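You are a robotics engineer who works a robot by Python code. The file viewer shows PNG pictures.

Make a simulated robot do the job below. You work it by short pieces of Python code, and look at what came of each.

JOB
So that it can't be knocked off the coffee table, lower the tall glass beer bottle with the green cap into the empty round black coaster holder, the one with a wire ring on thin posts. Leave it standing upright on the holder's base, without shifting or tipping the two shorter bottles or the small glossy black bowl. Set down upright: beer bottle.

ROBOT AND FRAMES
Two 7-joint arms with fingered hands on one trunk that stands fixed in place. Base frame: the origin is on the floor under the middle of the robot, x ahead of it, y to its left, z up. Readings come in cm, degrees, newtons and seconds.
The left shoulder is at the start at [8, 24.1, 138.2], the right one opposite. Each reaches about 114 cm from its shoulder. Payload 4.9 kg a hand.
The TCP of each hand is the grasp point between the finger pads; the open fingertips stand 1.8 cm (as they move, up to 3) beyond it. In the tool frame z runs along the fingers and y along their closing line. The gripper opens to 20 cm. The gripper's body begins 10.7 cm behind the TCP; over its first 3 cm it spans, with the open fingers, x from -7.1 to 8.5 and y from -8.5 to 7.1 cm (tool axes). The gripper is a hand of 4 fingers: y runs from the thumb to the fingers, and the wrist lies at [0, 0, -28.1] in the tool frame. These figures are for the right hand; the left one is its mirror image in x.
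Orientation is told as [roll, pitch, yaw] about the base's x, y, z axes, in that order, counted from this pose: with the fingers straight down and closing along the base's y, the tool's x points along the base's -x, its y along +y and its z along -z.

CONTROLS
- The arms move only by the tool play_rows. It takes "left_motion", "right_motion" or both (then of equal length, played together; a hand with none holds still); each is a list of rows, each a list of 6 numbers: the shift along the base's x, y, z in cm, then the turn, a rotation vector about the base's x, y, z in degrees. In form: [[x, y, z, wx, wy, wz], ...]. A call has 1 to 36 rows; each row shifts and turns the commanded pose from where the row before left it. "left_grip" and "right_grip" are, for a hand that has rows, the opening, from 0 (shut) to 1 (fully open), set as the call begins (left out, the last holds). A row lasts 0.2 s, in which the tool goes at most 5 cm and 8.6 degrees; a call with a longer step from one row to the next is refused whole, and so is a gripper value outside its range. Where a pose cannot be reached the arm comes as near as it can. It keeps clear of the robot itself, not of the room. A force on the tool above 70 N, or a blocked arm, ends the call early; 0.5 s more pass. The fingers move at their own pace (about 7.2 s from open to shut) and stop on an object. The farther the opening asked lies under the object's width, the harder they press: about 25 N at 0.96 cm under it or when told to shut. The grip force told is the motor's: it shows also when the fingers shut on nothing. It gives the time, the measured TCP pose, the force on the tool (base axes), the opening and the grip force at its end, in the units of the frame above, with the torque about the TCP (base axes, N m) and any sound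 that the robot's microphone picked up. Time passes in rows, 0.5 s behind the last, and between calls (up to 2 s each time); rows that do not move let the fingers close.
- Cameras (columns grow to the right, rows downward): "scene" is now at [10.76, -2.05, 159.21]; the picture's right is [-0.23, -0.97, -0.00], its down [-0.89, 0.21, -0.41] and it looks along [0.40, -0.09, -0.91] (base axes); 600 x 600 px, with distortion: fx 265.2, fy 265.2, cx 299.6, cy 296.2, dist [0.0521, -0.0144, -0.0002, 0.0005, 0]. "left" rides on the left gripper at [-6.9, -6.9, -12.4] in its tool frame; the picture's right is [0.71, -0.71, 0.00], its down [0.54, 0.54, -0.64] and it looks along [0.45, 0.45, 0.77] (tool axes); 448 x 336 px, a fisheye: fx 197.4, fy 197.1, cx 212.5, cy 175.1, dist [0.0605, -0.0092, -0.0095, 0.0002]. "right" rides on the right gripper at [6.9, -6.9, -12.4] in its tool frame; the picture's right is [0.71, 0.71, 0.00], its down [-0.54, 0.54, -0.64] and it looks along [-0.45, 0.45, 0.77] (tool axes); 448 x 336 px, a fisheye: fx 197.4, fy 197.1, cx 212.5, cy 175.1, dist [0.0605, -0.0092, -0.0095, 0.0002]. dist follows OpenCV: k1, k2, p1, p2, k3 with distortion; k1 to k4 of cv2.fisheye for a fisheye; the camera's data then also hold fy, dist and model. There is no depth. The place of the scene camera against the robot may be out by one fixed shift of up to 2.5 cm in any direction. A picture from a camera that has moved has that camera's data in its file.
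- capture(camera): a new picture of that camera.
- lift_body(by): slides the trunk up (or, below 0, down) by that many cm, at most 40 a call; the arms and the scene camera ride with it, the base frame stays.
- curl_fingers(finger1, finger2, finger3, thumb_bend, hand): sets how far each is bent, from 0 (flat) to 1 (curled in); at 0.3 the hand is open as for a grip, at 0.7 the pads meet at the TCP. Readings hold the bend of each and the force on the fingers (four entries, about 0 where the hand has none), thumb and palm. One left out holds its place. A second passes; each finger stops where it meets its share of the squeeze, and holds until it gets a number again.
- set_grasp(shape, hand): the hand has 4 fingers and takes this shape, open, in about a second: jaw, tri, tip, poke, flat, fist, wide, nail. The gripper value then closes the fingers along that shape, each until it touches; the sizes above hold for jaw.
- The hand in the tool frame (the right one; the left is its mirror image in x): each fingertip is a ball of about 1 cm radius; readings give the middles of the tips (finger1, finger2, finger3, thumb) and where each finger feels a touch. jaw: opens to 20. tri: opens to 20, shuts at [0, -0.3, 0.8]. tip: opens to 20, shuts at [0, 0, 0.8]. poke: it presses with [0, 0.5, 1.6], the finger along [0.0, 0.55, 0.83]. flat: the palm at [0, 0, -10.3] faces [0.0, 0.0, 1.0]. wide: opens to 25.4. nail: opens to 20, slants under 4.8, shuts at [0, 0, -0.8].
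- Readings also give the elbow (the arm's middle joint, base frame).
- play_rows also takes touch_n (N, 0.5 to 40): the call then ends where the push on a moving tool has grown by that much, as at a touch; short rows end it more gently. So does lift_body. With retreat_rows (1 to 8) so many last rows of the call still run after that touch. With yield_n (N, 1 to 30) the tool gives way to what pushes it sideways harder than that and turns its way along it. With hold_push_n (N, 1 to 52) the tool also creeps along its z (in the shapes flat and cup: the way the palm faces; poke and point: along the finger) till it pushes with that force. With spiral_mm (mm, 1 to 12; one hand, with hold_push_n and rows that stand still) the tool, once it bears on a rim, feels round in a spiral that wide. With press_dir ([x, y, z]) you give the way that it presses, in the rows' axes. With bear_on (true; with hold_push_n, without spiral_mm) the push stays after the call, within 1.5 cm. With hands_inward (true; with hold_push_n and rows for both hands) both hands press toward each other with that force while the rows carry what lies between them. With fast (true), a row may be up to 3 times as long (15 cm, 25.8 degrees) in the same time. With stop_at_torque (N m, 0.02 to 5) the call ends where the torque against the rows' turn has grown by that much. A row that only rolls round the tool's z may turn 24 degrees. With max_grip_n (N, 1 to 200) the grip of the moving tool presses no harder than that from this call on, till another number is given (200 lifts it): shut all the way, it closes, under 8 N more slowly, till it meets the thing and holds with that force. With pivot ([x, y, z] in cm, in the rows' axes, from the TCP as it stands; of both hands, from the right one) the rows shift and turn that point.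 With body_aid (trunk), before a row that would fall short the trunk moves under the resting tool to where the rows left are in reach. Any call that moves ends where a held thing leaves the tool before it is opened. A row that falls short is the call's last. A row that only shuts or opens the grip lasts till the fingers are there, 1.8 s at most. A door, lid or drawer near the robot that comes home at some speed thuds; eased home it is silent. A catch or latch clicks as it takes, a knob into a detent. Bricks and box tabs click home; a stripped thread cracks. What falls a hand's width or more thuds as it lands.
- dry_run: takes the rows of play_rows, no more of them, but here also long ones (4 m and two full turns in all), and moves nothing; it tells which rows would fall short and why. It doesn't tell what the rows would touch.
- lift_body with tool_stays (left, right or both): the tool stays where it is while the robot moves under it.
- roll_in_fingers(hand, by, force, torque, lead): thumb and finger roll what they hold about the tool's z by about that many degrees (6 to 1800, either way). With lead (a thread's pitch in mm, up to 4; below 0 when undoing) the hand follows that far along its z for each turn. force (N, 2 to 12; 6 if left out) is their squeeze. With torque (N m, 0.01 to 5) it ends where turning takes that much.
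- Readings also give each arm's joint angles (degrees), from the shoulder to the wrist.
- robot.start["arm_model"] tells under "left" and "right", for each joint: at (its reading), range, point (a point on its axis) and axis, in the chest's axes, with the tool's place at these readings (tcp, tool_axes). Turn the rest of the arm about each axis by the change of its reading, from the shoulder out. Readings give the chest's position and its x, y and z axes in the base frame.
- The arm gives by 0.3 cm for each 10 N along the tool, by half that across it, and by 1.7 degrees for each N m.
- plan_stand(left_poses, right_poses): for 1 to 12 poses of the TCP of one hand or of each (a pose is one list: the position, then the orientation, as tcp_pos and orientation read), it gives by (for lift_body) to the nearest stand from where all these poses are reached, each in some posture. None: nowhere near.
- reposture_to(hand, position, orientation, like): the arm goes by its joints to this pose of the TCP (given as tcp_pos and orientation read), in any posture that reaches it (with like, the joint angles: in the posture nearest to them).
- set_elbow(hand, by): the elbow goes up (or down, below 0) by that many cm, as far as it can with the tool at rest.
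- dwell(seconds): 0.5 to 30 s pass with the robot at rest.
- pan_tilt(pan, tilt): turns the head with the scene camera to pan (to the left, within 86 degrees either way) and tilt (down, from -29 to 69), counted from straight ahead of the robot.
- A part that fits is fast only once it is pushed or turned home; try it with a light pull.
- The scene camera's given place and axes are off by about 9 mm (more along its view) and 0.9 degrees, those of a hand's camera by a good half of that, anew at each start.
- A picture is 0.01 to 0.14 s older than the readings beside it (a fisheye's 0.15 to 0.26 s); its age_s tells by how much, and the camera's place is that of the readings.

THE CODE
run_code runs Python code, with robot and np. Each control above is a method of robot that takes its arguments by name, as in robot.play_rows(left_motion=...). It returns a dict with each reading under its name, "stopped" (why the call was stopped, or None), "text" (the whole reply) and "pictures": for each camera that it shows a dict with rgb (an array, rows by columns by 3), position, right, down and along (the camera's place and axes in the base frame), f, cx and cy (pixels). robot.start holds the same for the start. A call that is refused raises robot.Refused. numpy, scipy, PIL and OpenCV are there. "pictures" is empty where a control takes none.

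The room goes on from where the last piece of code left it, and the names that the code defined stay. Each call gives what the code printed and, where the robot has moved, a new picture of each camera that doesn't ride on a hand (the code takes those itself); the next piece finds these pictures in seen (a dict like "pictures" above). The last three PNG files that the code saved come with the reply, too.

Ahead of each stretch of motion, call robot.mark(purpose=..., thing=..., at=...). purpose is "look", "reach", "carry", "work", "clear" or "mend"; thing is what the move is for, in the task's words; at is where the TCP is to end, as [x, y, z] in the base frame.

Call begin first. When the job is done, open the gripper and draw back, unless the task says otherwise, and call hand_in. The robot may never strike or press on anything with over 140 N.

Request:
begin()

```text
The code runs in /workdir/runs/start0.
clock: 0.0
left_tcp_pos: [55.79, 18.47, 79.06]
left_orientation: [0.1, 0.2, 0.0]
left_contact_force: [0.3, 0.8, 0.2]
left_moment: [0.0, 0.0, 0.02]
left_finger_gap: 19.97
left_finger_force: 0.1
left_shape: jaw
left_bend: [0.3, 0.3, 0.3, 0.3]
left_finger forces: [0.1, 0.0, 0.1, 0.0, 0.0, 0.1]
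left_fingertips: [[-11.02, 0.06, 0.83], [0.02, 11.1, 0.81], [11.04, -0.01, 0.77], [0.01, -10.97, 0.79]]
left_joint angles: [-6.5, 5.6, -0.1, 108.6, 0.1, -114.1, 96.7]
left_elbow: [16.53, 23.21, 93.76]
right_tcp_pos: [44.4, -59.57, 77.5]
right_orientation: [0.1, 0.1, -0.1]
right_contact_force: [-1.5, 0.2, -0.5]
right_moment: [0.02, 0.0, 0.03]
right_finger_gap: 20.0
right_finger_force: 0.1
right_shape: jaw
right_bend: [0.3, 0.3, 0.3, 0.3]
right_finger forces: [0.1, 0.0, 0.0, 0.1, 0.0, 0.0]
right_fingertips: [[10.92, 0.0, 0.77], [-0.01, 10.89, 0.82], [-10.94, 0.07, 0.77], [0.05, -10.94, 0.78]]
right_joint angles: [-75.0, -52.6, 76.4, 103.0, 50.5, -87.3, -86.4]
right_elbow: [3.03, -58.88, 110.26]
trunk travel left (down, up): [-40.0, 44.0]
chest position: [0.3, -0.11, 138.16]
chest axes: [[1.0, 0.0004, -0.0025], [-0.0004, 1.0, 0.0019], [0.0025, -0.0019, 1.0]]
head pan, tilt: [-13.3, 65.5]
at 0 s; pictures: scene
```

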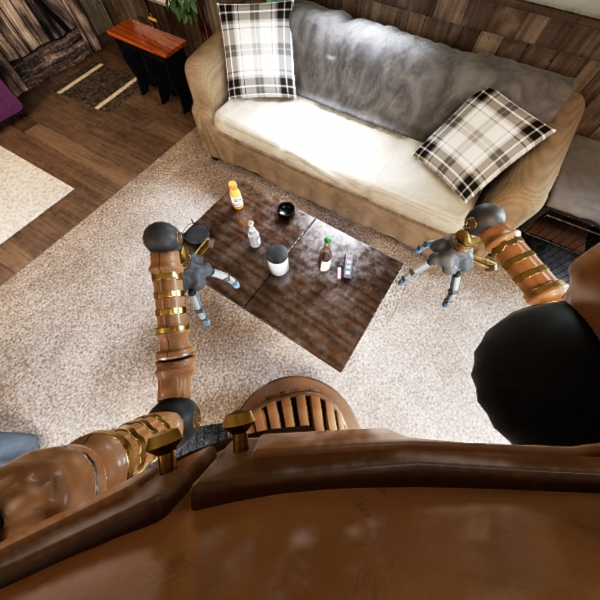

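```python
from PIL import Image
import cv2
P={}
for c in ['scene','left','right']:
    r=robot.capture(camera=c)
    P[c]=r['pictures'][c]
    print(c,{k:v for k,v in P[c].items() if k!='rgb'})
Image.fromarray(P['scene']['rgb'][150:390,150:420]).resize((1350,1200),Image.BICUBIC).save('s.png')
Image.fromarray(P['left']['rgb']).resize((1344,1008),Image.BICUBIC).save('l.png')
Image.fromarray(P['right']['rgb']).resize((1344,1008),Image.BICUBIC).save('r.png')
print(robot.start['arm_model'])
print(robot.start.keys())
```

```text
scene {'position': array([ 10.76,  -2.05, 159.21]), 'right': array([-0.2298, -0.9732, -0.0013]), 'down': array([-0.8869,  0.2099, -0.4116]), 'along': array([ 0.4008, -0.0934, -0.9114]), 'f': 265.2, 'cx': 299.6, 'cy': 296.2, 'fy': 265.2, 'dist': array([ 0.0521, -0.0144, -0.0002,  0.0005,  0.    ]), 'model': 'radial', 'age_s': 0.051}
left {'position': array([62.67, 11.53, 91.35]), 'right': array([-7.064e-01, -7.078e-01, -4.000e-04]), 'down': array([-0.5416,  0.5402,  0.644 ]), 'along': array([-0.4556,  0.4552, -0.765 ]), 'f': 197.4, 'cx': 212.5, 'cy': 175.1, 'fy': 197.1, 'dist': array([ 0.0605, -0.0092, -0.0095,  0.0002]), 'model': 'fisheye', 'age_s': 0.259}
right {'position': array([ 37.51, -66.45,  89.9 ]), 'right': array([-0.7081,  0.7061,  0.0026]), 'down': array([0.5418, 0.5409, 0.6434]), 'along': array([ 0.4528,  0.457 , -0.7656]), 'f': 197.4, 'cx': 212.5, 'cy': 175.1, 'fy': 197.1, 'dist': array([ 0.0605, -0.0092, -0.0095,  0.0002]), 'model': 'fisheye', 'age_s': 0.224}
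{'left': {'at': [-6.53, 5.59, -0.11, 108.57, 0.06, -114.06, 96.68], 'range': [[-107.0, 107.0], [-66.0, 124.0], [-147.0, 147.0], [2.0, 147.0], [-164.0, 164.0], [-115.0, 115.0], [-172.0, 172.0]], 'point': [[7.63, 24.38, 11.02], [7.66, 24.36, -0.01], [8.99, 24.19, -13.36], [16.18, 23.31, -44.1], [29.84, 21.72, -42.43], [55.25, 18.78, -30.88], [55.28, 18.76, -37.88]], 'axis': [[-0.0025, 0.0019, 1.0], [-0.1137, -0.9935, 0.0016], [-0.0992, 0.013, 0.995], [-0.1155, -0.9933, 0.0015], [-0.9053, 0.1047, -0.4116], [-0.1159, -0.9933, 0.0023], [-0.004, 0.0028, 1.0]], 'slides': [False, False, False, False, False, False, False], 'tcp': [55.36, 18.7, -58.95], 'tool_axes': [[-1.0, -0.0004, -0.004], [-0.0004, 1.0, -0.0028], [0.004, -0.0028, -1.0]]}, 'right': {'at': [-75.04, -52.55, 76.41, 102.96, 50.53, -87.32, -86.44], 'range': [[-107.0, 107.0], [-66.0, 124.0], [-147.0, 147.0], [2.0, 147.0], [-164.0, 164.0], [-115.0, 115.0], [-172.0, 172.0]], 'point': [[7.63, -23.81, 11.11], [7.66, -23.83, 0.08], [4.93, -34.13, -8.06], [2.6, -58.65, -27.83], [15.86, -61.04, -31.02], [43.85, -59.3, -32.23], [43.87, -59.32, -39.23]], 'axis': [[0.0025, -0.0019, -1.0], [0.9661, -0.2582, 0.0029], [-0.2035, -0.7682, -0.6071], [0.0724, -0.6301, 0.7731], [0.9972, 0.0618, -0.043], [0.062, -0.9981, 0.0029], [0.0038, -0.0027, -1.0]], 'slides': [False, False, False, False, False, False, False], 'tcp': [43.96, -59.38, -60.3], 'tool_axes': [[-1.0, 0.0001, -0.0038], [0.0002, 1.0, -0.0027], [0.0038, -0.0027, -1.0]]}}
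dict_keys(['stopped', 'text', 'clock', 'left_tcp_pos', 'left_orientation', 'left_contact_force', 'left_moment', 'left_finger_gap', 'left_finger_force', 'left_shape', 'left_bend', 'left_finger forces', 'left_fingertips', 'left_joint angles', 'left_elbow', 'right_tcp_pos', 'right_orientation', 'right_contact_force', 'right_moment', 'right_finger_gap', 'right_finger_force', 'right_shape', 'right_bend', 'right_finger forces', 'right_fingertips', 'right_joint angles', 'right_elbow', 'trunk travel left (down, up)', 'chest position', 'chest axes', 'head pan, tilt', 'pictures', 'arm_model'])
at 0 s; pictures: s.png, l.png, r.png
```

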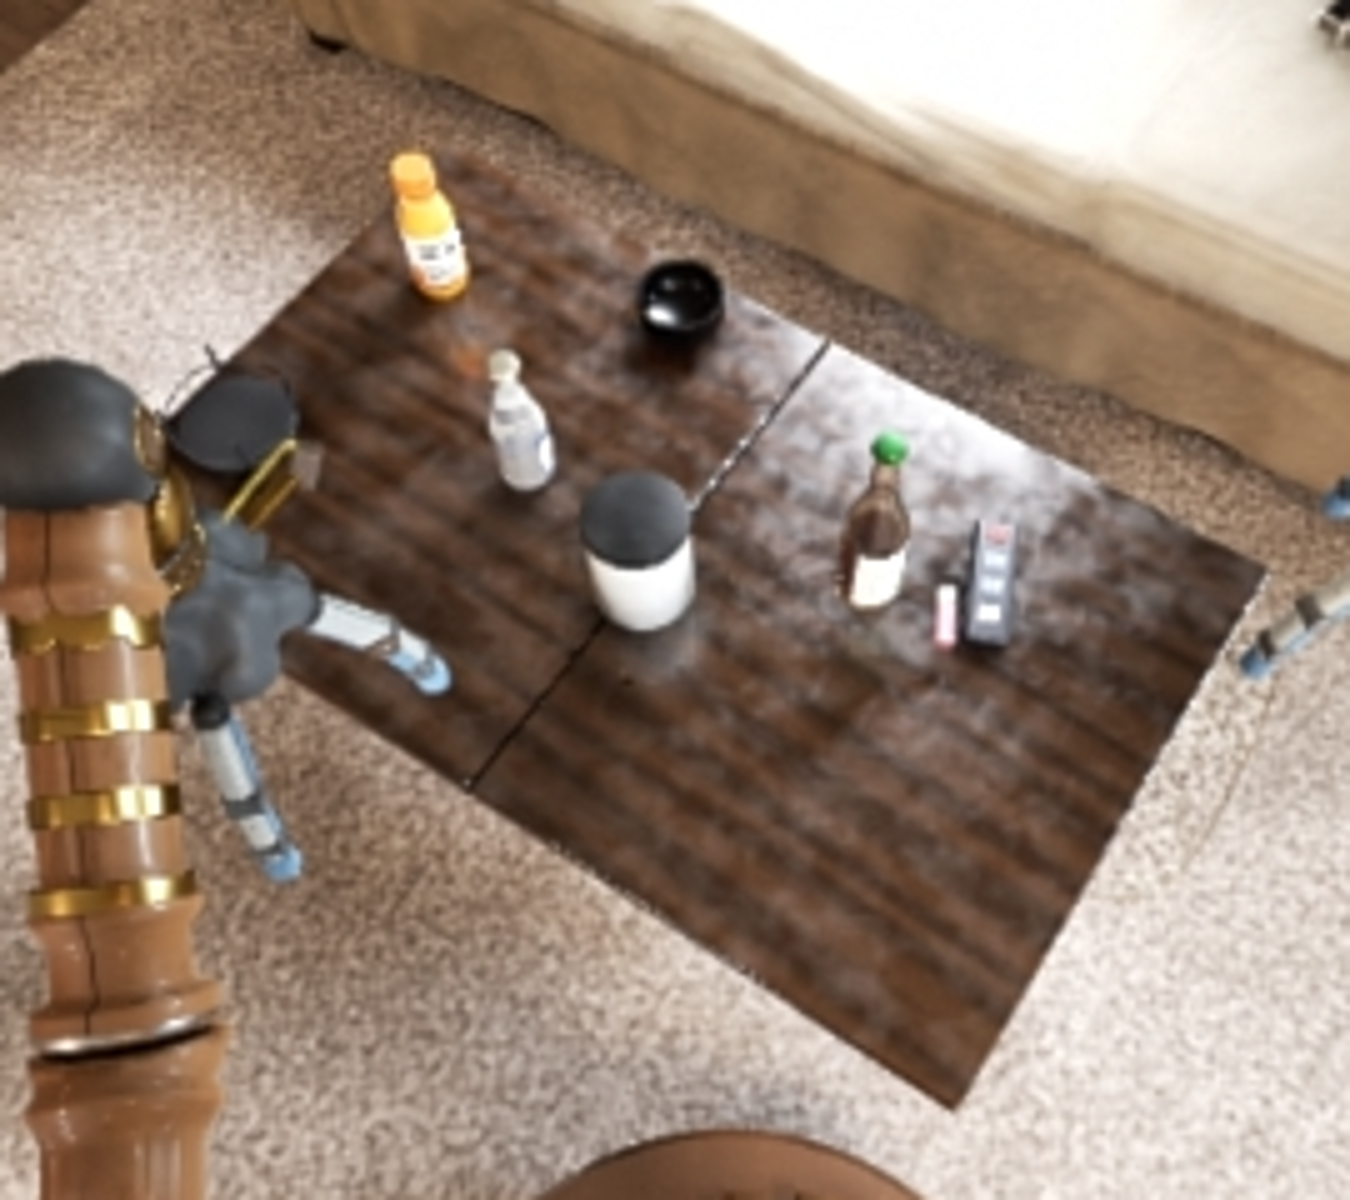

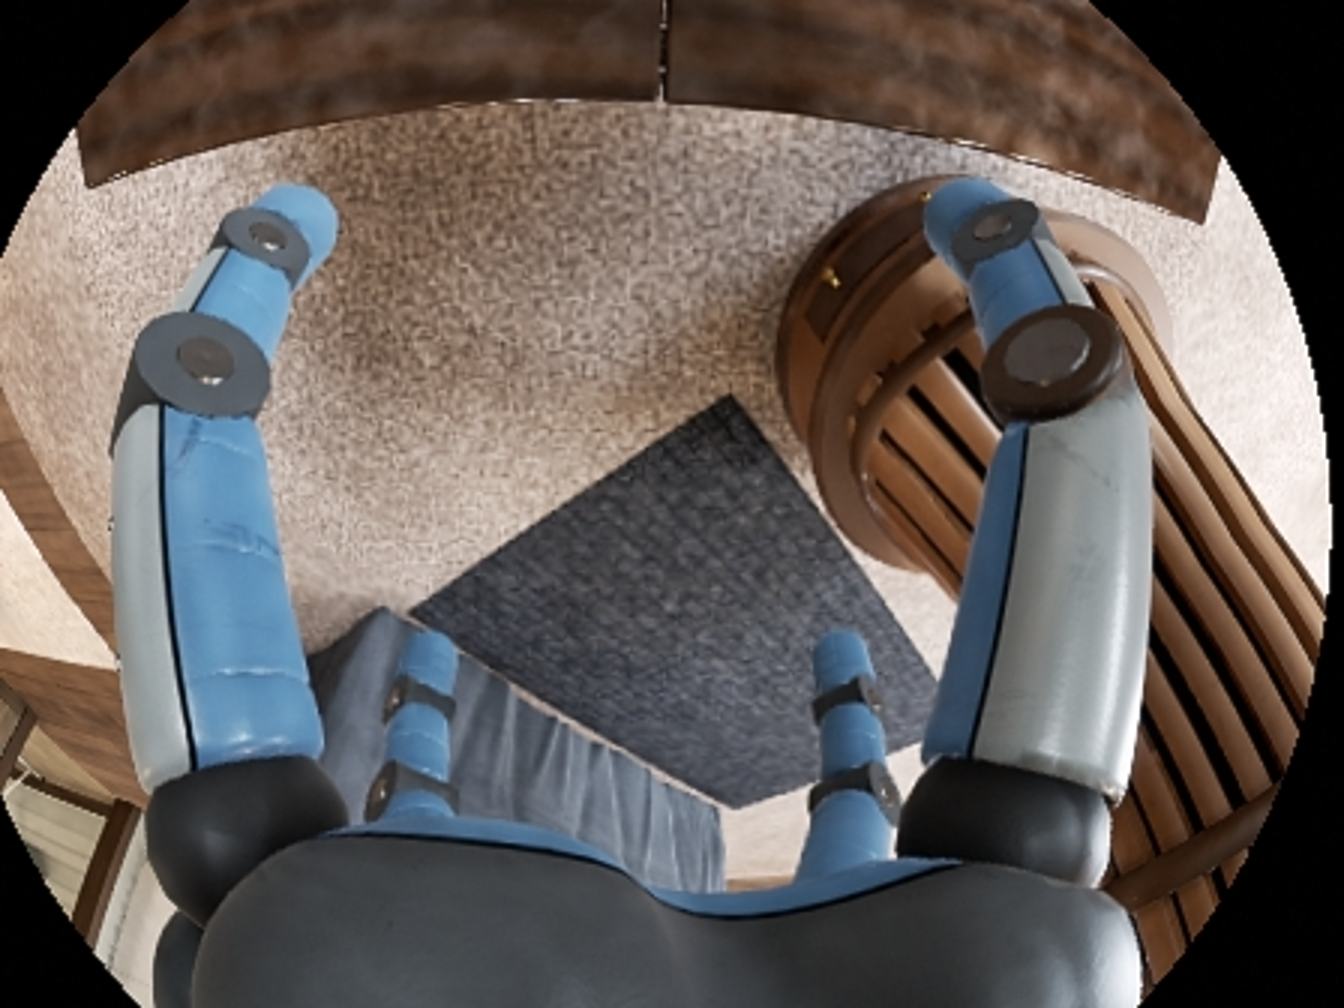

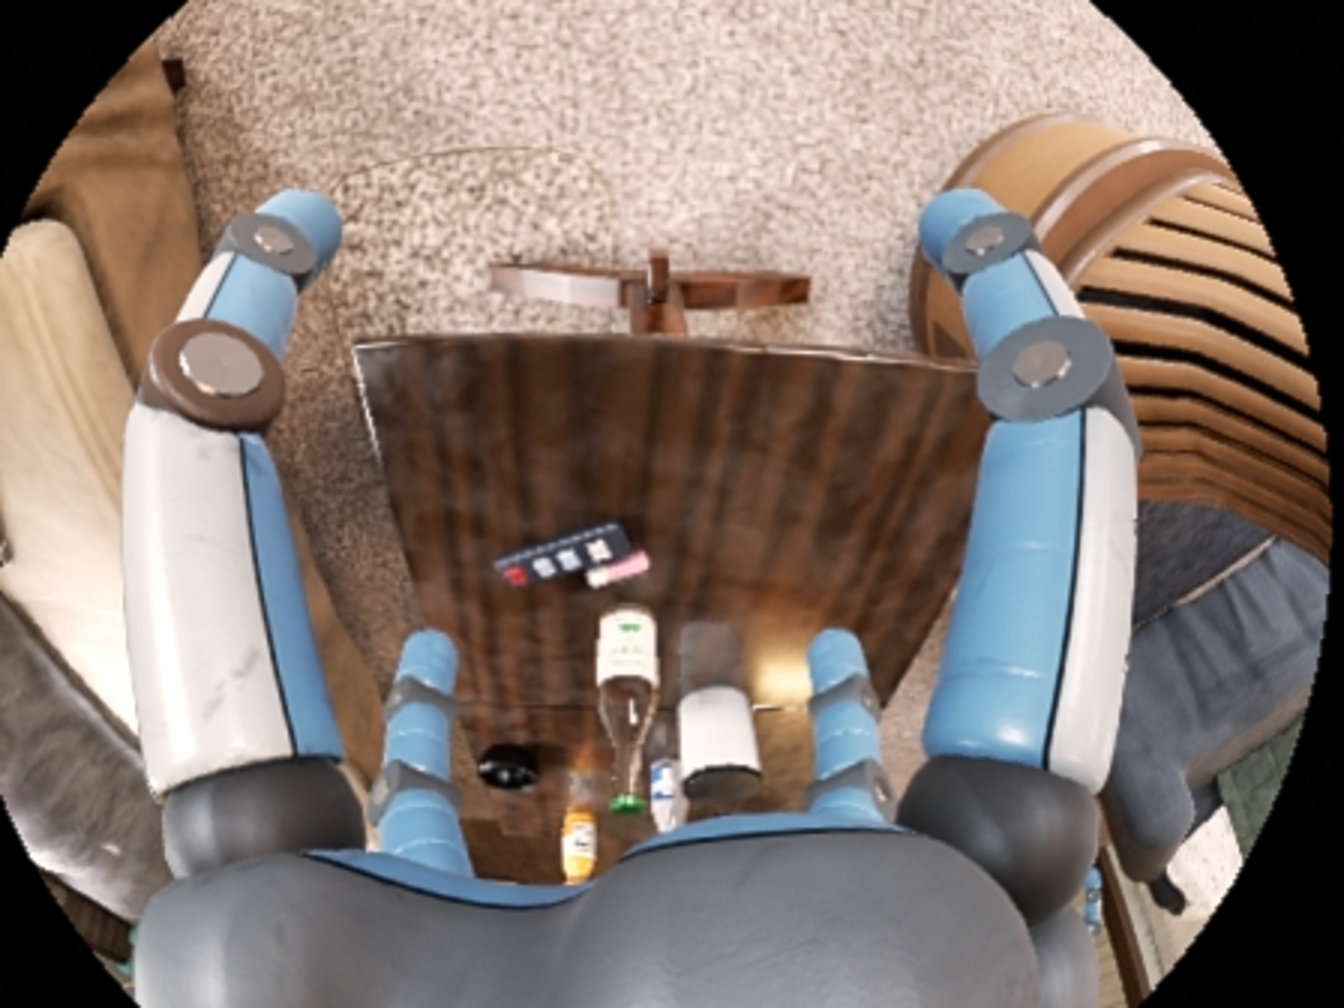

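```python
from scipy.spatial.transform import Rotation as Rot
from scipy.optimize import least_squares
np.set_printoptions(precision=2,suppress=True)
def KD(p): return np.array([[p['f'],0,p['cx']],[0,p.get('fy',p['f']),p['cy']],[0,0,1.]]),np.array(p['dist'],float)
def CR(p): return np.array([p['right'],p['down'],p['along']]).T
def ray(p,u,v):
    K,D=KD(p); a=np.array([[[u,v]]],float)
    n=(cv2.fisheye.undistortPoints(a,K,D) if p['model']=='fisheye' else cv2.undistortPoints(a,K,D))[0,0]
    d=CR(p)@np.array([n[0],n[1],1]); return np.array(p['position'],float),d/np.linalg.norm(d)
def proj(p,X):
    K,D=KD(p); X=(np.atleast_2d(X)-p['position'])@CR(p)
    if p['model']=='fisheye':
        r=np.hypot(X[:,0],X[:,1]); th=np.arctan2(r,X[:,2]); td=th*(1+D[0]*th**2+D[1]*th**4+D[2]*th**6+D[3]*th**8)
        return np.c_[K[0,0]*td*X[:,0]/r+K[0,2],K[1,1]*td*X[:,1]/r+K[1,2]]
    return cv2.projectPoints(X.astype(float),np.zeros(3),np.zeros(3),K,D)[0][:,0]
def tri(rs):
    A=np.zeros((3,3));b=np.zeros(3)
    for o,d in rs:
        M=np.eye(3)-np.outer(d,d);A+=M;b+=M@o
    X=np.linalg.solve(A,b)
    return X,[round(float(np.linalg.norm(np.cross(X-o,d))),2) for o,d in rs]
def onz(r,z): o,d=r; return o+d*(z-o[2])/d[2]
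S=lambda u,v: ray(P['scene'],150+(u+.5)/5-.5,150+(v+.5)/5-.5)
L=lambda u,v: ray(P['left'],(u+.5)/3-.5,(v+.5)/3-.5)
R=lambda u,v: ray(P['right'],(u+.5)/3-.5,(v+.5)/3-.5)
print('seam near',tri([S(468,789),L(661,100)]))
print('corner near right',tri([S(955,1109),L(1202,224)]))
print('corner far right',tri([S(1268,570),R(354,345)]))
print('cap',tri([S(889,446),R(627,806)]))
print('remote red',tri([S(996,534),R(515,575)]))
print('bowl',tri([S(681,298),R(507,768)]))
print('jar top',tri([S(635,517),R(722,783)]))
def crop(p,u0,v0,u1,v1,s,name,gain=1):
    im=np.clip(255*(p['rgb'][v0:v1,u0:u1]/255.)**(1/gain),0,255).astype(np.uint8)
    Image.fromarray(im).resize(((u1-u0)*s,(v1-v0)*s),Image.BICUBIC).save(name)
crop(P['scene'],170,205,230,265,16,'a.png',1.5)
crop(P['scene'],300,225,360,285,16,'b.png')
crop(P['right'],170,190,260,280,11,'c.png')
```

```text
seam near (array([61.28, 11.58, 46.34]), [1.27, 1.27])
corner near right (array([ 24.22, -23.46,  46.1 ]), [1.39, 1.39])
corner far right (array([ 69.74, -71.28,  39.55]), [0.64, 0.64])
cap (array([ 75.25, -29.37,  66.81]), [0.6, 0.6])
remote red (array([ 78.15, -43.73,  44.07]), [0.81, 0.81])
bowl (array([114.28, -18.73,  45.56]), [0.7, 0.7])
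jar top (array([80.46, -7.47, 55.69]), [0.38, 0.38])
at 0 s; pictures: a.png, b.png, c.png
```

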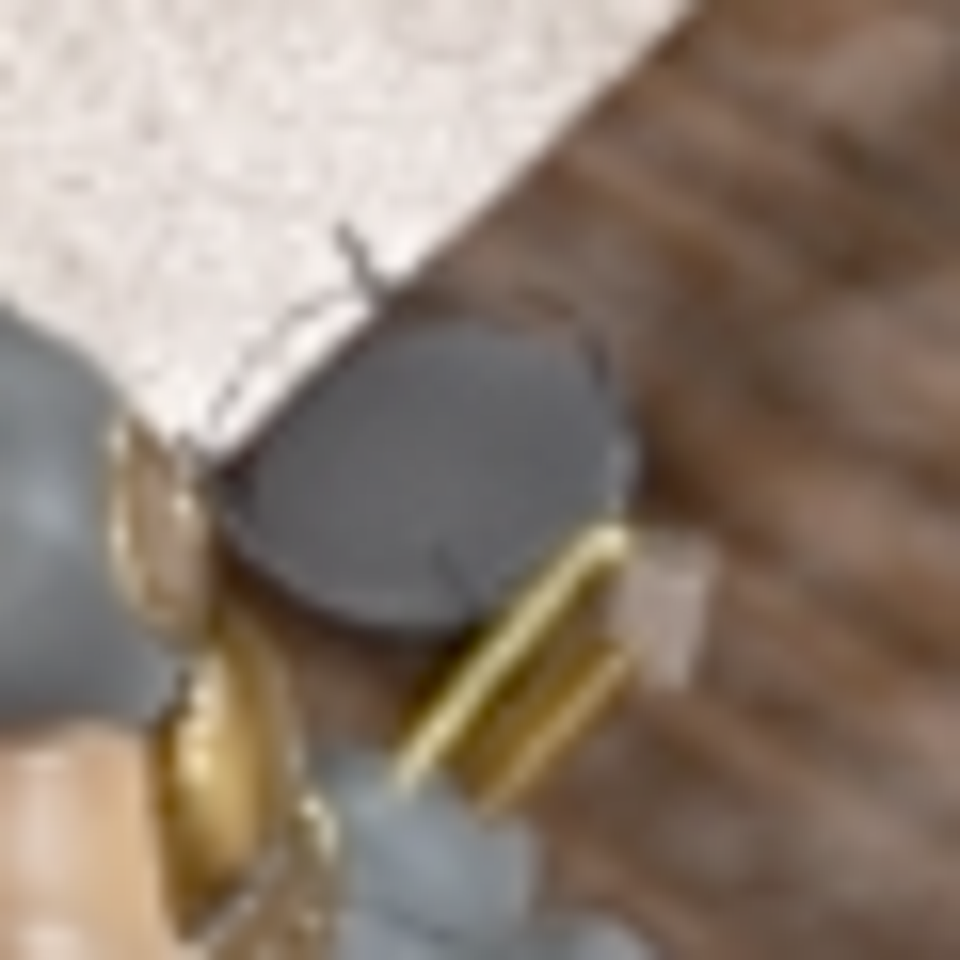

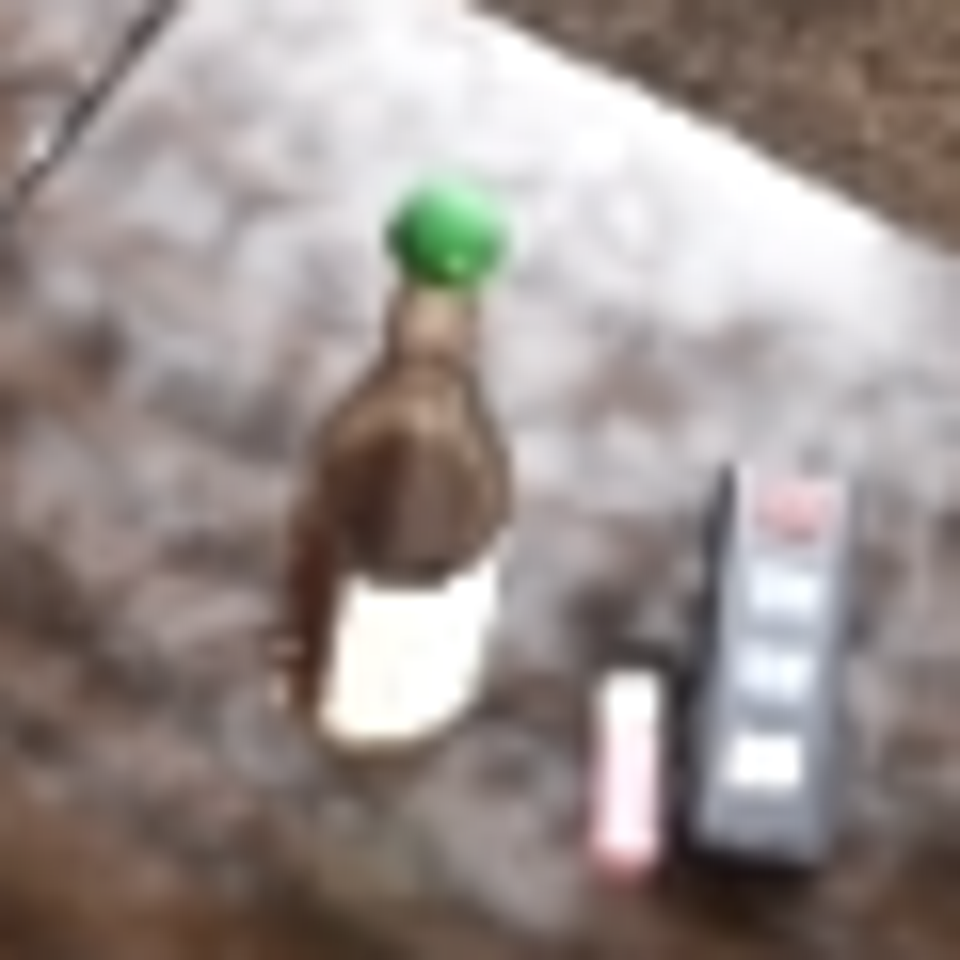

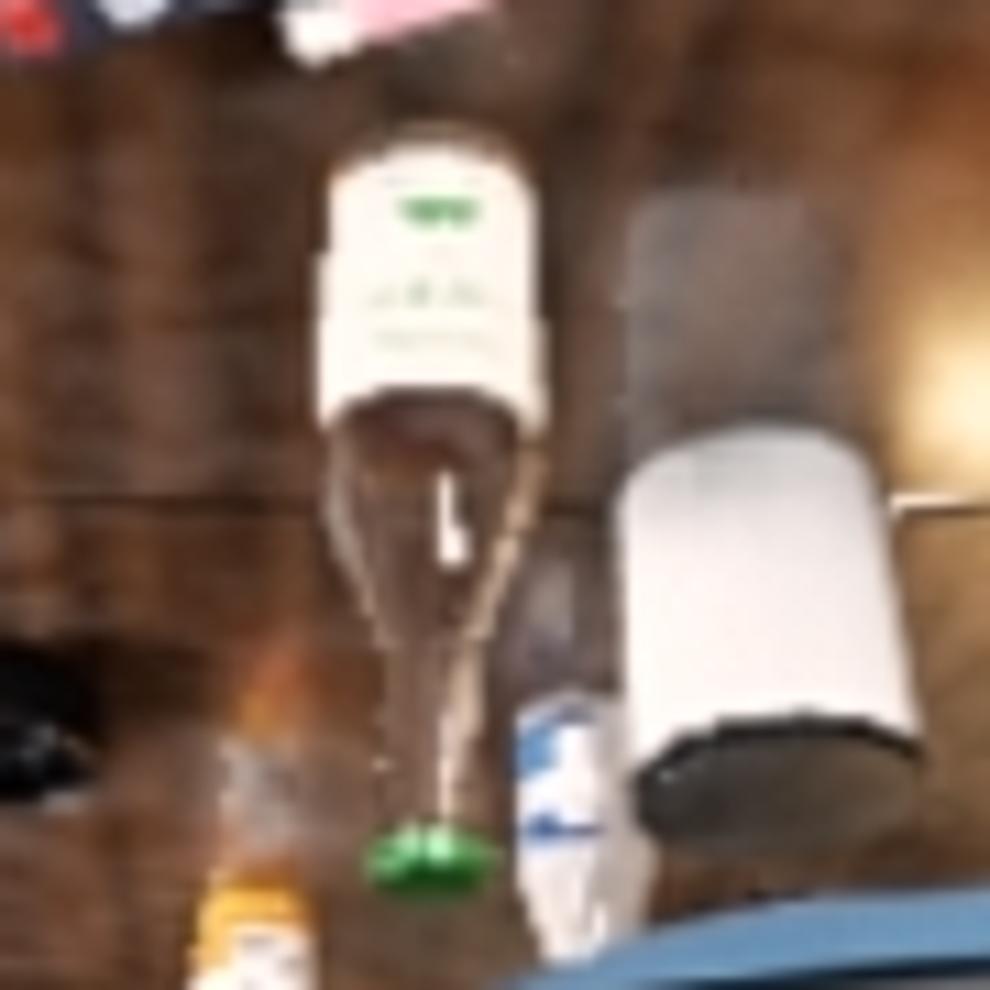

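```python
R0=np.diag([-1.,1,-1])
def Rtool(o): return Rot.from_euler('xyz',o,degrees=True).as_matrix()@R0
def ori(Rm): return Rot.from_matrix(Rm@R0.T).as_euler('xyz',degrees=True)
st=robot.start
for h in ['left','right']:
    T=np.array(st[h+'_tcp_pos'])+np.array(st[h+'_fingertips'])@Rtool(st[h+'_orientation']).T
    print(h,T,(proj(P['scene'],T)),(proj(P[h],T)+.5)*3-.5)
for z in [41,43,45]:
    print(z,'holder',onz(ray(P['scene'],196.5,234),z+1),[onz(r,z) for r in (L(661,100),S(468,789),L(1202,224),S(955,1109),L(87,187),R(354,345),S(1268,570))])
def avg(c,n=8):
    ims=[robot.capture(camera=c)['pictures'][c] for i in range(n)]
    p=dict(ims[-1]); print(np.abs(ims[0]['rgb'].astype(float)-ims[-1]['rgb']).mean()); p['rgb']=np.mean([i['rgb'] for i in ims],0).astype(np.uint8); return p
q=avg('scene',2)
crop(P['scene'],180,260,255,335,13,'a.png')
crop(P['scene'],390,235,465,310,13,'b.png')
```

```text
left [[66.81 18.53 78.19]
 [55.77 29.57 78.27]
 [44.75 18.46 78.33]
 [55.78  7.5  78.25]] [[206.84 262.14]
 [176.   296.3 ]
 [213.26 319.45]
 [242.5  282.76]] [[297.63 226.6 ]
 [430.37 659.62]
 [844.16 660.35]
 [975.26 226.91]]
right [[ 33.48 -59.55  76.75]
 [ 44.43 -48.68  76.7 ]
 [ 55.34 -59.52  76.71]
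 [ 44.33 -70.51  76.7 ]] [[452.47 301.36]
 [408.16 279.84]
 [424.57 248.05]
 [467.46 267.23]] [[972.41 226.69]
 [840.12 654.95]
 [433.07 656.37]
 [302.58 222.85]]
41 holder [110.72  31.4   42.  ] [array([61.57, 10.23, 41.  ]), array([63.24, 13.48, 41.  ]), array([ 20.46, -28.92,  41.  ]), array([ 24.02, -23.19,  41.  ]), array([103.03,  49.16,  41.  ]), array([ 69.53, -71.35,  41.  ]), array([ 68.36, -70.06,  41.  ])]
43 holder [109.01  30.83  44.  ] [array([61.62, 10.28, 43.  ]), array([62.35, 13.22, 43.  ]), array([ 22.13, -27.31,  43.  ]), array([ 23.8 , -22.83,  43.  ]), array([101.43,  47.66,  43.  ]), array([ 68.22, -71.15,  43.  ]), array([ 67.38, -68.91,  43.  ])]
45 holder [107.31  30.26  46.  ] [array([61.66, 10.33, 45.  ]), array([61.46, 12.96, 45.  ]), array([ 23.81, -25.71,  45.  ]), array([ 23.57, -22.48,  45.  ]), array([99.83, 46.17, 45.  ]), array([ 66.91, -70.95,  45.  ]), array([ 66.41, -67.76,  45.  ])]
0.8175777777777777
at 0 s; pictures: a.png, b.png
```

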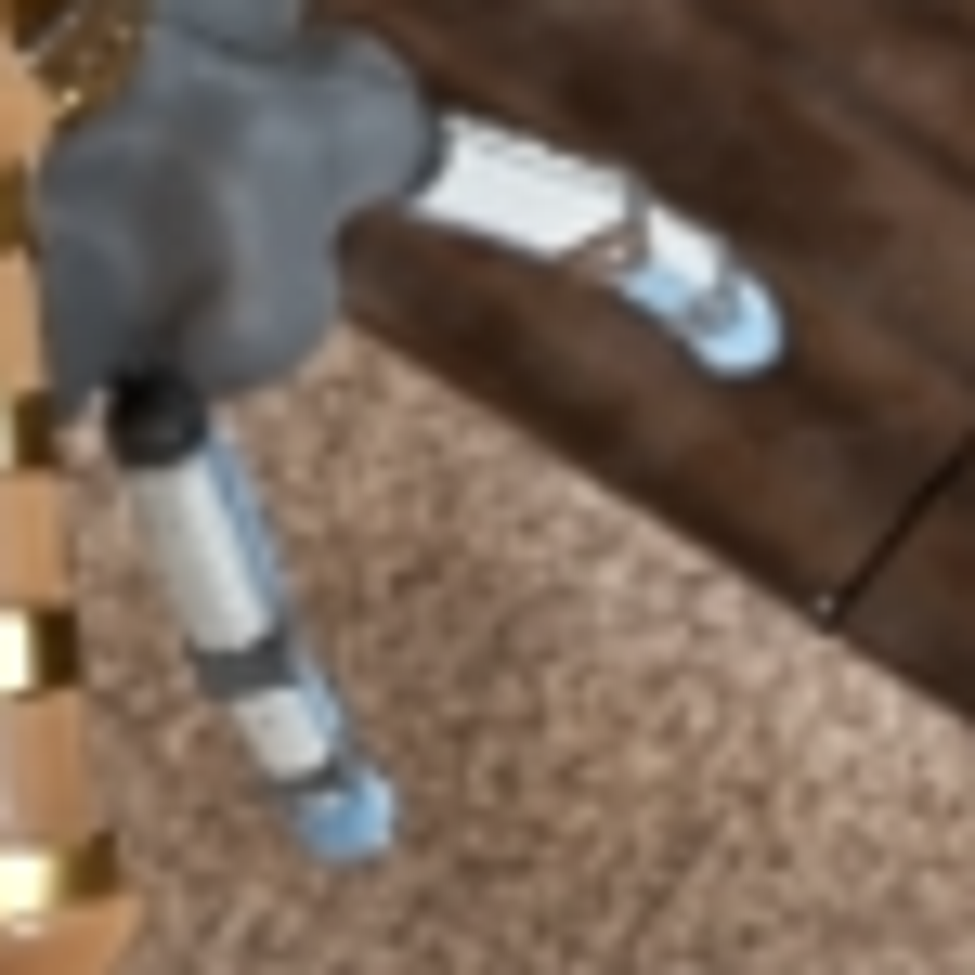

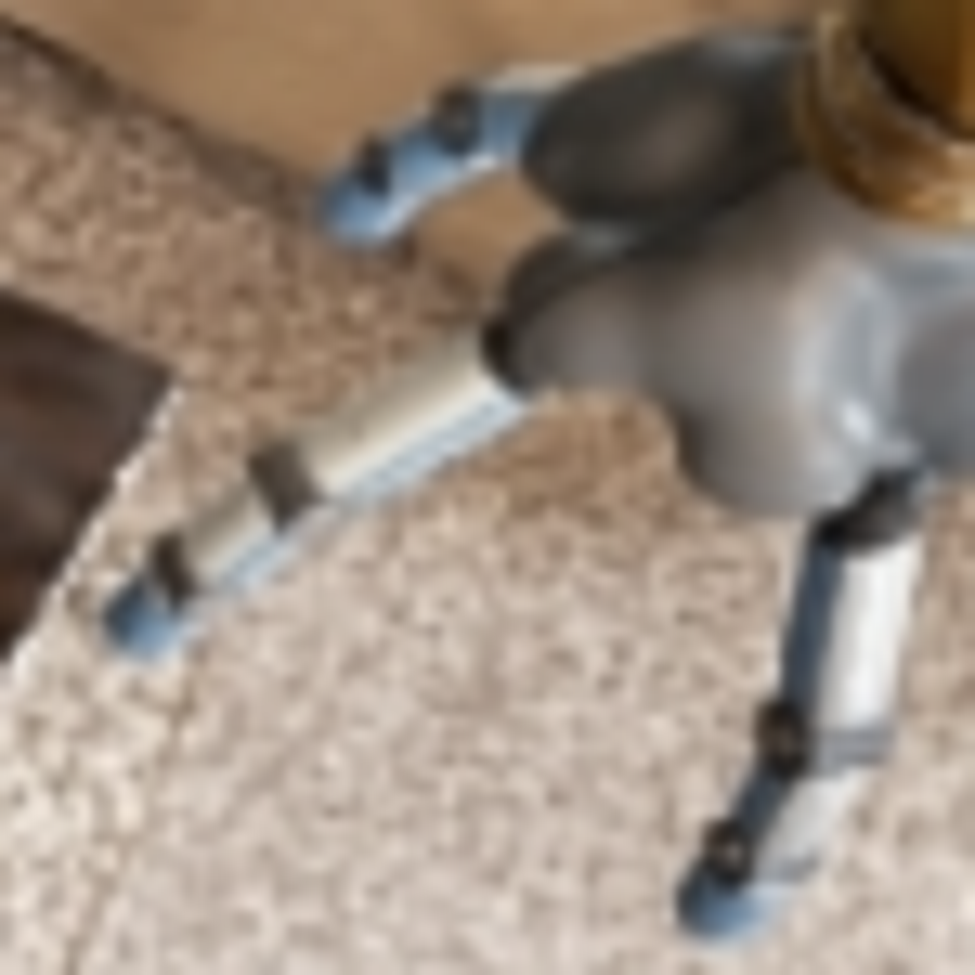

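```python
def corr(p,x):
    q=dict(p);C=CR(p);q['position']=np.array(p['position'])+C@x[:3]
    C2=C@Rot.from_rotvec(np.radians(x[3:6])).as_matrix();q['right'],q['down'],q['along']=C2.T;return q
tips={h:np.array(st[h+'_tcp_pos'])+np.array([[11*s,0,.8],[0,11,.8],[-11*s,0,.8],[0,-11,.8]])@Rtool(st[h+'_orientation']).T for h,s in [('left',-1),('right',1)]}
s5=lambda u,v:(150+(u+.5)/5-.5,150+(v+.5)/5-.5)
h3=lambda u,v:((u+.5)/3-.5,(v+.5)/3-.5)
known=[('scene',tips['left'][2],(206.5,322.8)),('scene',tips['left'][3],(236.2,285.3)),('scene',tips['right'][0],(444.8,303.9)),('scene',tips['right'][1],(400.5,282.2)),('scene',tips['right'][2],(417.1,250.5)),
('left',tips['left'][0],h3(298,224)),('left',tips['left'][1],h3(430,658)),('left',tips['left'][2],h3(840,658)),('left',tips['left'][3],h3(966,216)),
('right',tips['right'][0],h3(961,229)),('right',tips['right'][1],h3(835,655)),('right',tips['right'][2],h3(429,656)),('right',tips['right'][3],h3(300,230))]
pts={'seam':[('scene',s5(468,789)),('left',h3(661,100))],'c1':[('scene',s5(955,1109)),('left',h3(1202,224))],'c2':[('scene',s5(1268,570)),('right',h3(354,345))],
'cap':[('scene',s5(889,446)),('right',h3(627,806))],'red':[('scene',s5(996,534)),('right',h3(515,575))],'bowl':[('scene',s5(681,298)),('right',h3(507,768))],'jar':[('scene',s5(635,517)),('right',h3(722,783))]}
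names=list(pts);ci={'scene':0,'left':6,'right':12}
def res(x):
    C={c:corr(P[c],x[i:i+6]) for c,i in ci.items()};r=[]
    for c,X,uv in known: r+=list((proj(C[c],X)[0]-uv)/0.8)
    X=x[18:].reshape(-1,3)
    for n,Xi in zip(names,X):
        for c,uv in pts[n]: r+=list((proj(C[c],Xi)[0]-uv)/0.8)
    r+=[(X[0,2]-X[1,2])/.2,(X[0,2]-X[2,2])/.2]
    r+=list(x[:18]/np.array([1.5]*3+[.6]*3+([.35]*3+[.4]*3)*2))
    return np.array(r)
x0=np.r_[np.zeros(18),np.concatenate([tri([ray(P[c],*uv) for c,uv in pts[n]])[0] for n in names])]
sol=least_squares(res,x0);x=sol.x
print(x[:18].reshape(3,6));print(dict(zip(names,x[18:].reshape(-1,3))));print(sol.fun)
CX={c:x[i:i+6] for c,i in ci.items()}
C={c:corr(P[c],CX[c]) for c in ci}
zt=x[20]
print('holder',onz(ray(C['scene'],196.5,234),zt+1),[onz(ray(C['scene'],*uv),zt+1) for uv in [(184,236),(209.5,232),(198,224.5),(195,244)]])
for n,uv in dict(small=s5(528,467),orange=s5(443,277),jar=s5(645,585),beer=s5(870,583)).items(): print(n,onz(ray(C['scene'],*uv),zt))
```

```text
[[ 1.13 -0.87 -0.13  0.    0.68  0.08]
 [ 0.21  0.22 -0.05  0.3  -0.29  0.24]
 [ 0.16 -0.02 -0.29 -0.02  0.03  0.13]]
{'seam': array([61.63, 10.17, 45.42]), 'c1': array([ 23.79, -25.22,  45.42]), 'c2': array([ 66.45, -70.92,  45.41]), 'cap': array([ 73.83, -31.27,  68.42]), 'red': array([ 75.97, -45.31,  47.38]), 'bowl': array([111.56, -21.01,  47.99]), 'jar': array([78.99, -9.93, 57.55])}
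[-0.3  -0.59 -0.26  0.07 -0.29  0.07  0.26  0.22  0.32  0.   -0.84  0.03
 -0.11 -0.8   0.65 -0.86  0.44  0.95  0.3  -0.08  0.16 -0.04  0.25 -0.56
 -0.32  0.29  0.1   0.05 -0.05  0.01  0.49 -0.5  -0.37  0.41  0.13  0.05
  0.01  0.08 -0.07  0.35 -0.18  0.15  0.06 -0.56  0.28 -0.23 -0.1   0.3
 -0.23  0.18 -0.05  0.54 -0.34  0.31 -0.01  0.04  0.75 -0.58 -0.08  0.
  1.14  0.14  0.59  0.64 -0.15  0.75 -0.73  0.59  0.46 -0.07 -0.84 -0.05
  0.07  0.34]
holder [107.29  27.12  46.42] [array([107.4 ,  33.37,  46.42]), array([107.1 ,  20.54,  46.42]), array([113.24,  25.83,  46.42]), array([101.22,  28.39,  46.42])]
small [95.78 -1.27 45.42]
orange [122.76   3.5   45.42]
jar [ 79.24 -10.14  45.42]
beer [ 74.29 -31.98  45.42]
at 0 s; pictures: none, as the robot has not moved
```

```python
def Rt(psi,th): return (Rot.from_euler('z',psi,degrees=True)*Rot.from_euler('y',-th,degrees=True)*Rot.from_euler('z',45,degrees=True)).as_matrix()@R0
def pose(p,psi,th): return [float(v) for v in list(p)+list(ori(Rt(psi,th)))]
for th in [0,35,75]:
    r=robot.plan_stand(left_poses=[pose([74,-31.5,64],-40,th),pose([76,-28,86],-38,th),pose([107.3,27,86],2,th),pose([107.3,27,64.5],2,th)])
    print(th,r['text'])
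def mkrows(ps,Rs):
    return [[float(v) for v in np.r_[ps[i+1]-ps[i],Rot.from_matrix(Rs[i+1]@Rs[i].T).as_rotvec(degrees=True)]] for i in range(len(ps)-1)]
def ease(n,a=.25):
    t=(np.arange(n)+.5)/n; v=np.minimum(1,np.minimum(t,1-t)/a); v=np.sin(v*np.pi/2); return np.r_[0,np.cumsum(v)/v.sum()]
def line(p0,Ra,p1,Rb,n):
    p0=np.array(p0,float);p1=np.array(p1,float);w=Rot.from_matrix(Rb@Ra.T).as_rotvec();s=ease(n)
    return mkrows([p0+(p1-p0)*k for k in s],[Rot.from_rotvec(w*k).as_matrix()@Ra for k in s])
pre=np.array([63.3,-22.5,69.]);Rpre=Rt(-40,62)
rows=line(st['left_tcp_pos'],Rtool(st['left_orientation']),pre,Rpre,16)
print(robot.dry_run(left_motion=rows)['text'])
def hgt(r,xy):
    o,d=r;t=((np.array(xy)-o[:2])@d[:2])/(d[:2]@d[:2]);return o+t*d
print('small top',hgt(ray(C['scene'],*s5(503,360)),[95.8,-1.3]))
for y,w in [(875,135),(830,85),(750,92),(650,108),(600,140),(550,180),(500,210),(420,225)]:
    X=hgt(ray(C['right'],170+432/11-.5,190+y/11-.5),[74,-31.5]);X2=hgt(ray(C['right'],170+(432+w/2)/11-.5,190+y/11-.5),[74,-31.5]);print(X,np.linalg.norm(X2-X))
```

```text
0 by: None
35 by: None
75 by: -40.0
every row is in reach
left fingertips at the last pose, as now bent (base frame): [[71.5, -19.3, 75.5], [65.9, -14.6, 61.8], [55.9, -26.6, 61.8], [61.5, -31.2, 75.5]]
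small top [95.8  -1.36 61.84]
[ 73.75 -31.24  68.6 ] 1.629462798099148
[ 73.76 -31.25  67.39] 1.0393021928609338
[ 73.77 -31.26  65.18] 1.1518931056778263
[ 73.78 -31.27  62.28] 1.3951690197185735
[ 73.79 -31.28  60.77] 1.8383091284762647
[ 73.8  -31.29  59.22] 2.4035792757062366
[ 73.81 -31.3   57.62] 2.8531989707382666
[ 73.82 -31.31  54.96] 3.146743941094993
at 0 s; pictures: scene
```

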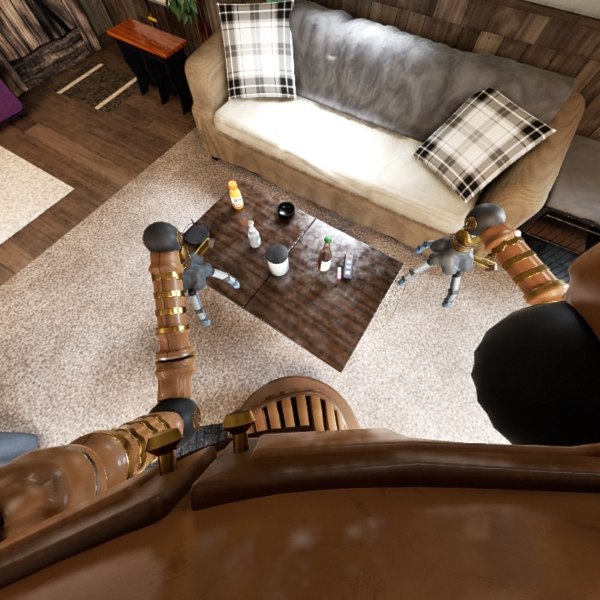

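```python
for p in [([74,-31.5,64],-40),([76,-28,86],-38),([107.3,27,86],2),([107.3,27,64.5],2),([105,27,64.5],2)]:
    print(p,[robot.plan_stand(left_poses=[pose(p[0],p[1],th)])['text'] for th in (65,75,85)])
def fk(h,q):
    m=st['arm_model'][h];Rm=np.eye(3);t=np.zeros(3);J=[]
    for i in range(7):
        pt=np.array(m['point'][i]);J.append(Rm@pt+t)
        Ri=Rot.from_rotvec(np.radians(q[i]-m['at'][i])*np.array(m['axis'][i])).as_matrix()
        t=t+Rm@(pt-Ri@pt);Rm=Rm@Ri
    return Rm@np.array(m['tcp'])+t,Rm@np.array(m['tool_axes']).T,np.array(J)
def ik(h,q0,p,Rm,dz):
    c=np.array(st['chest position'])+[0,0,dz];rg=np.array(st['arm_model'][h]['range'])
    def f(q):
        a,b,_=fk(h,q);return np.r_[a+c-p,Rot.from_matrix(b@Rm.T).as_rotvec(degrees=True),.02*(q-q0)]
    s=least_squares(f,np.clip(q0,rg[:,0]+.01,rg[:,1]-.01),bounds=rg.T);return s.x,np.abs(s.fun[:6]).max(),fk(h,s.x)[2][3]+c
q=np.array(st['right_joint angles'])
for dz in range(-5,-41,-5):
    q,e,el=ik('right',q,np.array(st['right_tcp_pos']),R0,dz);print(dz,q,round(e,2),el)
q=np.array(st['left_joint angles']);p=np.array(st['left_tcp_pos']);Rm=R0
for i,r in enumerate(rows):
    p=p+r[:3];Rm=Rot.from_rotvec(r[3:],degrees=True).as_matrix()@Rm;q,e,el=ik('left',q,p,Rm,0)
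    if i%3==0:print(q,round(e,2),el)
for dz in (-10,-20,-30,-35):
    q,e,el=ik('left',q,p,Rm,dz);print(dz,q,round(e,2),el)
for p in [([74,-31.5,64],-40),([76,-28,86],-38),([92,-1,86],-18),([107.3,27,86],2),([107.3,27,64.5],2)]:
    q,e,el=ik('left',q,np.array(p[0]),Rt(p[1],75),-35);print(p,q,round(e,2),el)
```

```text
([74, -31.5, 64], -40) ['by: -30.0', 'by: -30.0', 'by: -40.0']
([76, -28, 86], -38) ['by: -10.0', 'by: -10.0', 'by: -20.0']
([107.3, 27, 86], 2) ['by: -40.0', 'by: -40.0', 'by: -40.0']
([107.3, 27, 64.5], 2) ['by: -40.0', 'by: -40.0', 'by: -40.0']
([105, 27, 64.5], 2) ['by: -40.0', 'by: -40.0', 'by: -40.0']
-5 [-75.53 -54.88  79.49 106.8   53.69 -91.47 -84.78] 0.01 [  2.93 -60.01 106.96]
-10 [-76.03 -57.35  83.07 110.7   57.24 -95.61 -82.85] 0.01 [  2.98 -61.26 103.76]
-15 [-76.91 -59.91  87.12 113.87  61.29 -99.51 -80.86] 0.01 [  3.3  -62.51 100.71]
-20 [ -78.08  -62.63   91.55  116.27   65.8  -103.12  -78.81] 0.01 [  3.84 -63.74  97.84]
-25 [ -79.48  -65.54   96.22  117.9    70.69 -106.42  -76.75] 0.01 [  4.58 -64.93  95.2 ]
-30 [ -81.63  -66.    103.09  118.74   74.04 -112.25  -75.55] 0.01 [  5.98 -65.36  90.98]
-35 [ -82.55  -66.    107.78  119.44   76.14 -115.    -75.05] 1.81 [  6.54 -65.5   86.28]
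-40 [ -82.1   -66.    110.4   120.44   77.66 -115.    -74.99] 4.93 [  6.15 -65.55  81.45]
[  -6.9     5.56   -0.35  108.16    0.52 -113.12   97.51] 0.0 [16.45 23.13 94.06]
[  -9.93    2.16   -2.42  108.66    6.09 -100.32  104.89] 0.0 [13.76 23.   93.63]
[-13.48  -1.26  -6.02 105.96   9.54 -80.33 111.85] 0.0 [11.01 23.02 93.35]
[-17.13  -2.27 -10.27  98.5   10.04 -57.09 117.87] 0.01 [10.05 22.79 93.3 ]
[-21.55   0.8  -14.82  84.98   6.39 -31.43 127.05] 0.01 [11.98 21.49 93.5 ]
[-26.4    4.75 -15.47  74.4   -3.65 -17.01 140.47] 0.01 [14.45 19.77 93.93]
-10 [-25.76   2.51 -15.25  90.93  -1.22 -31.32 137.1 ] 0.02 [12.95 20.61 83.66]
-20 [-25.8    3.58 -15.29 103.63  -0.78 -45.05 136.89] 0.01 [13.69 20.24 73.78]
-30 [-26.22   7.77 -15.38 113.28  -0.46 -58.76 137.75] 0.01 [16.55 18.77 64.4 ]
-35 [-26.54  11.03 -15.37 117.03  -0.15 -65.67 138.4 ] 0.01 [18.73 17.62 60.05]
([74, -31.5, 64], -40) [-29.15  19.72 -14.56  88.79  -2.7  -33.34 142.72] 0.03 [24.02 14.09 62.45]
([76, -28, 86], -38) [-27.28  31.44 -13.05 104.04   1.52 -59.93 140.89] 0.02 [31.41 11.09 67.17]
([92, -1, 86], -18) [-12.68  32.9   -4.62 100.46   2.38 -58.39 135.75] 0.01 [35.05 17.77 67.91]
([107.3, 27, 86], 2) [  0.41  45.76   1.73  76.01  -0.98 -46.88 134.47] 0.04 [42.95 24.58 74.98]
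([107.3, 27, 64.5], 2) [  0.51  37.83   1.85  59.66  -0.9  -22.63 134.63] 0.03 [38.73 24.6  70.43]
at 0 s; pictures: scene
```

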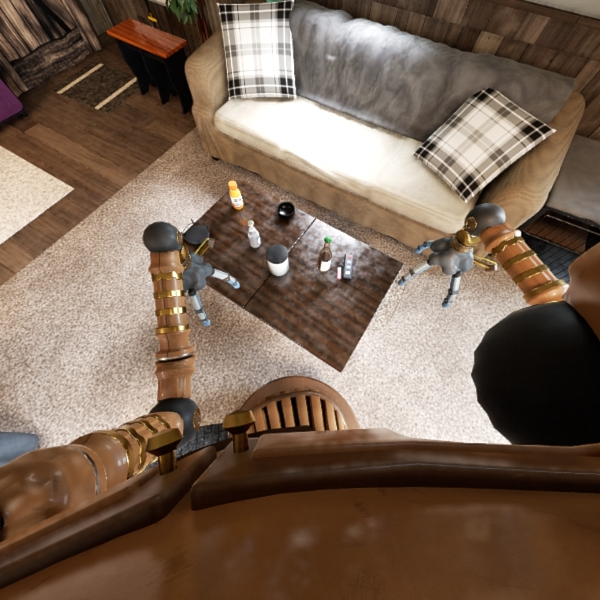

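```python
def show(r,h='left'):
    print('stopped',r['stopped'],'clock',r['clock'])
    for l in r['text'].split('\n'):
        if not l.startswith('right_') or l.startswith('right_tcp'): print(l)
robot.mark(purpose='reach',thing='beer bottle',at=[74,-31.5,64.3])
r=robot.play_rows(left_motion=rows,left_grip=0.75);show(r)
P1={c:robot.capture(camera=c)['pictures'][c] for c in ['scene','right','left']};r1=r
Image.fromarray(P1['left']['rgb']).resize((1344,1008),Image.BICUBIC).save('l.png')
crop(P1['scene'],170,205,230,265,16,'a.png',1.5)
```

```text
stopped None clock 4.3
clock: 4.3
left_tcp_pos: [63.38, -22.34, 69.01]
left_orientation: [-53.0, -38.8, 24.9]
left_contact_force: [0.7, 0.1, 1.4]
left_moment: [0.02, 0.01, 0.0]
left_finger_gap: 15.0
left_finger_force: 0.2
left_shape: jaw
left_bend: [0.4, 0.4, 0.4, 0.4]
left_finger forces: [0.0, 0.0, 0.0, 0.0, 0.0, 0.1]
left_fingertips: [[-8.44, -0.02, 0.78], [-0.02, 8.37, 0.78], [8.48, -0.06, 0.88], [0.0, -8.44, 0.87]]
left_joint angles: [-24.9, 4.3, -16.7, 75.5, -3.1, -17.4, 139.8]
left_elbow: [14.15, 19.65, 93.97]
right_tcp_pos: [44.38, -59.59, 77.46]
left joints allow a turn about the tool's z of: [360.0, -30.0]
trunk travel left (down, up): [-40.0, 44.0]
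chest position: [0.3, -0.37, 138.2]
chest axes: [[1.0, 0.0, -0.0023], [0.0, 1.0, 0.0026], [0.0023, -0.0026, 1.0]]
head pan, tilt: [-13.3, 65.5]
at 4 s; pictures: scene, l.png, a.png
```

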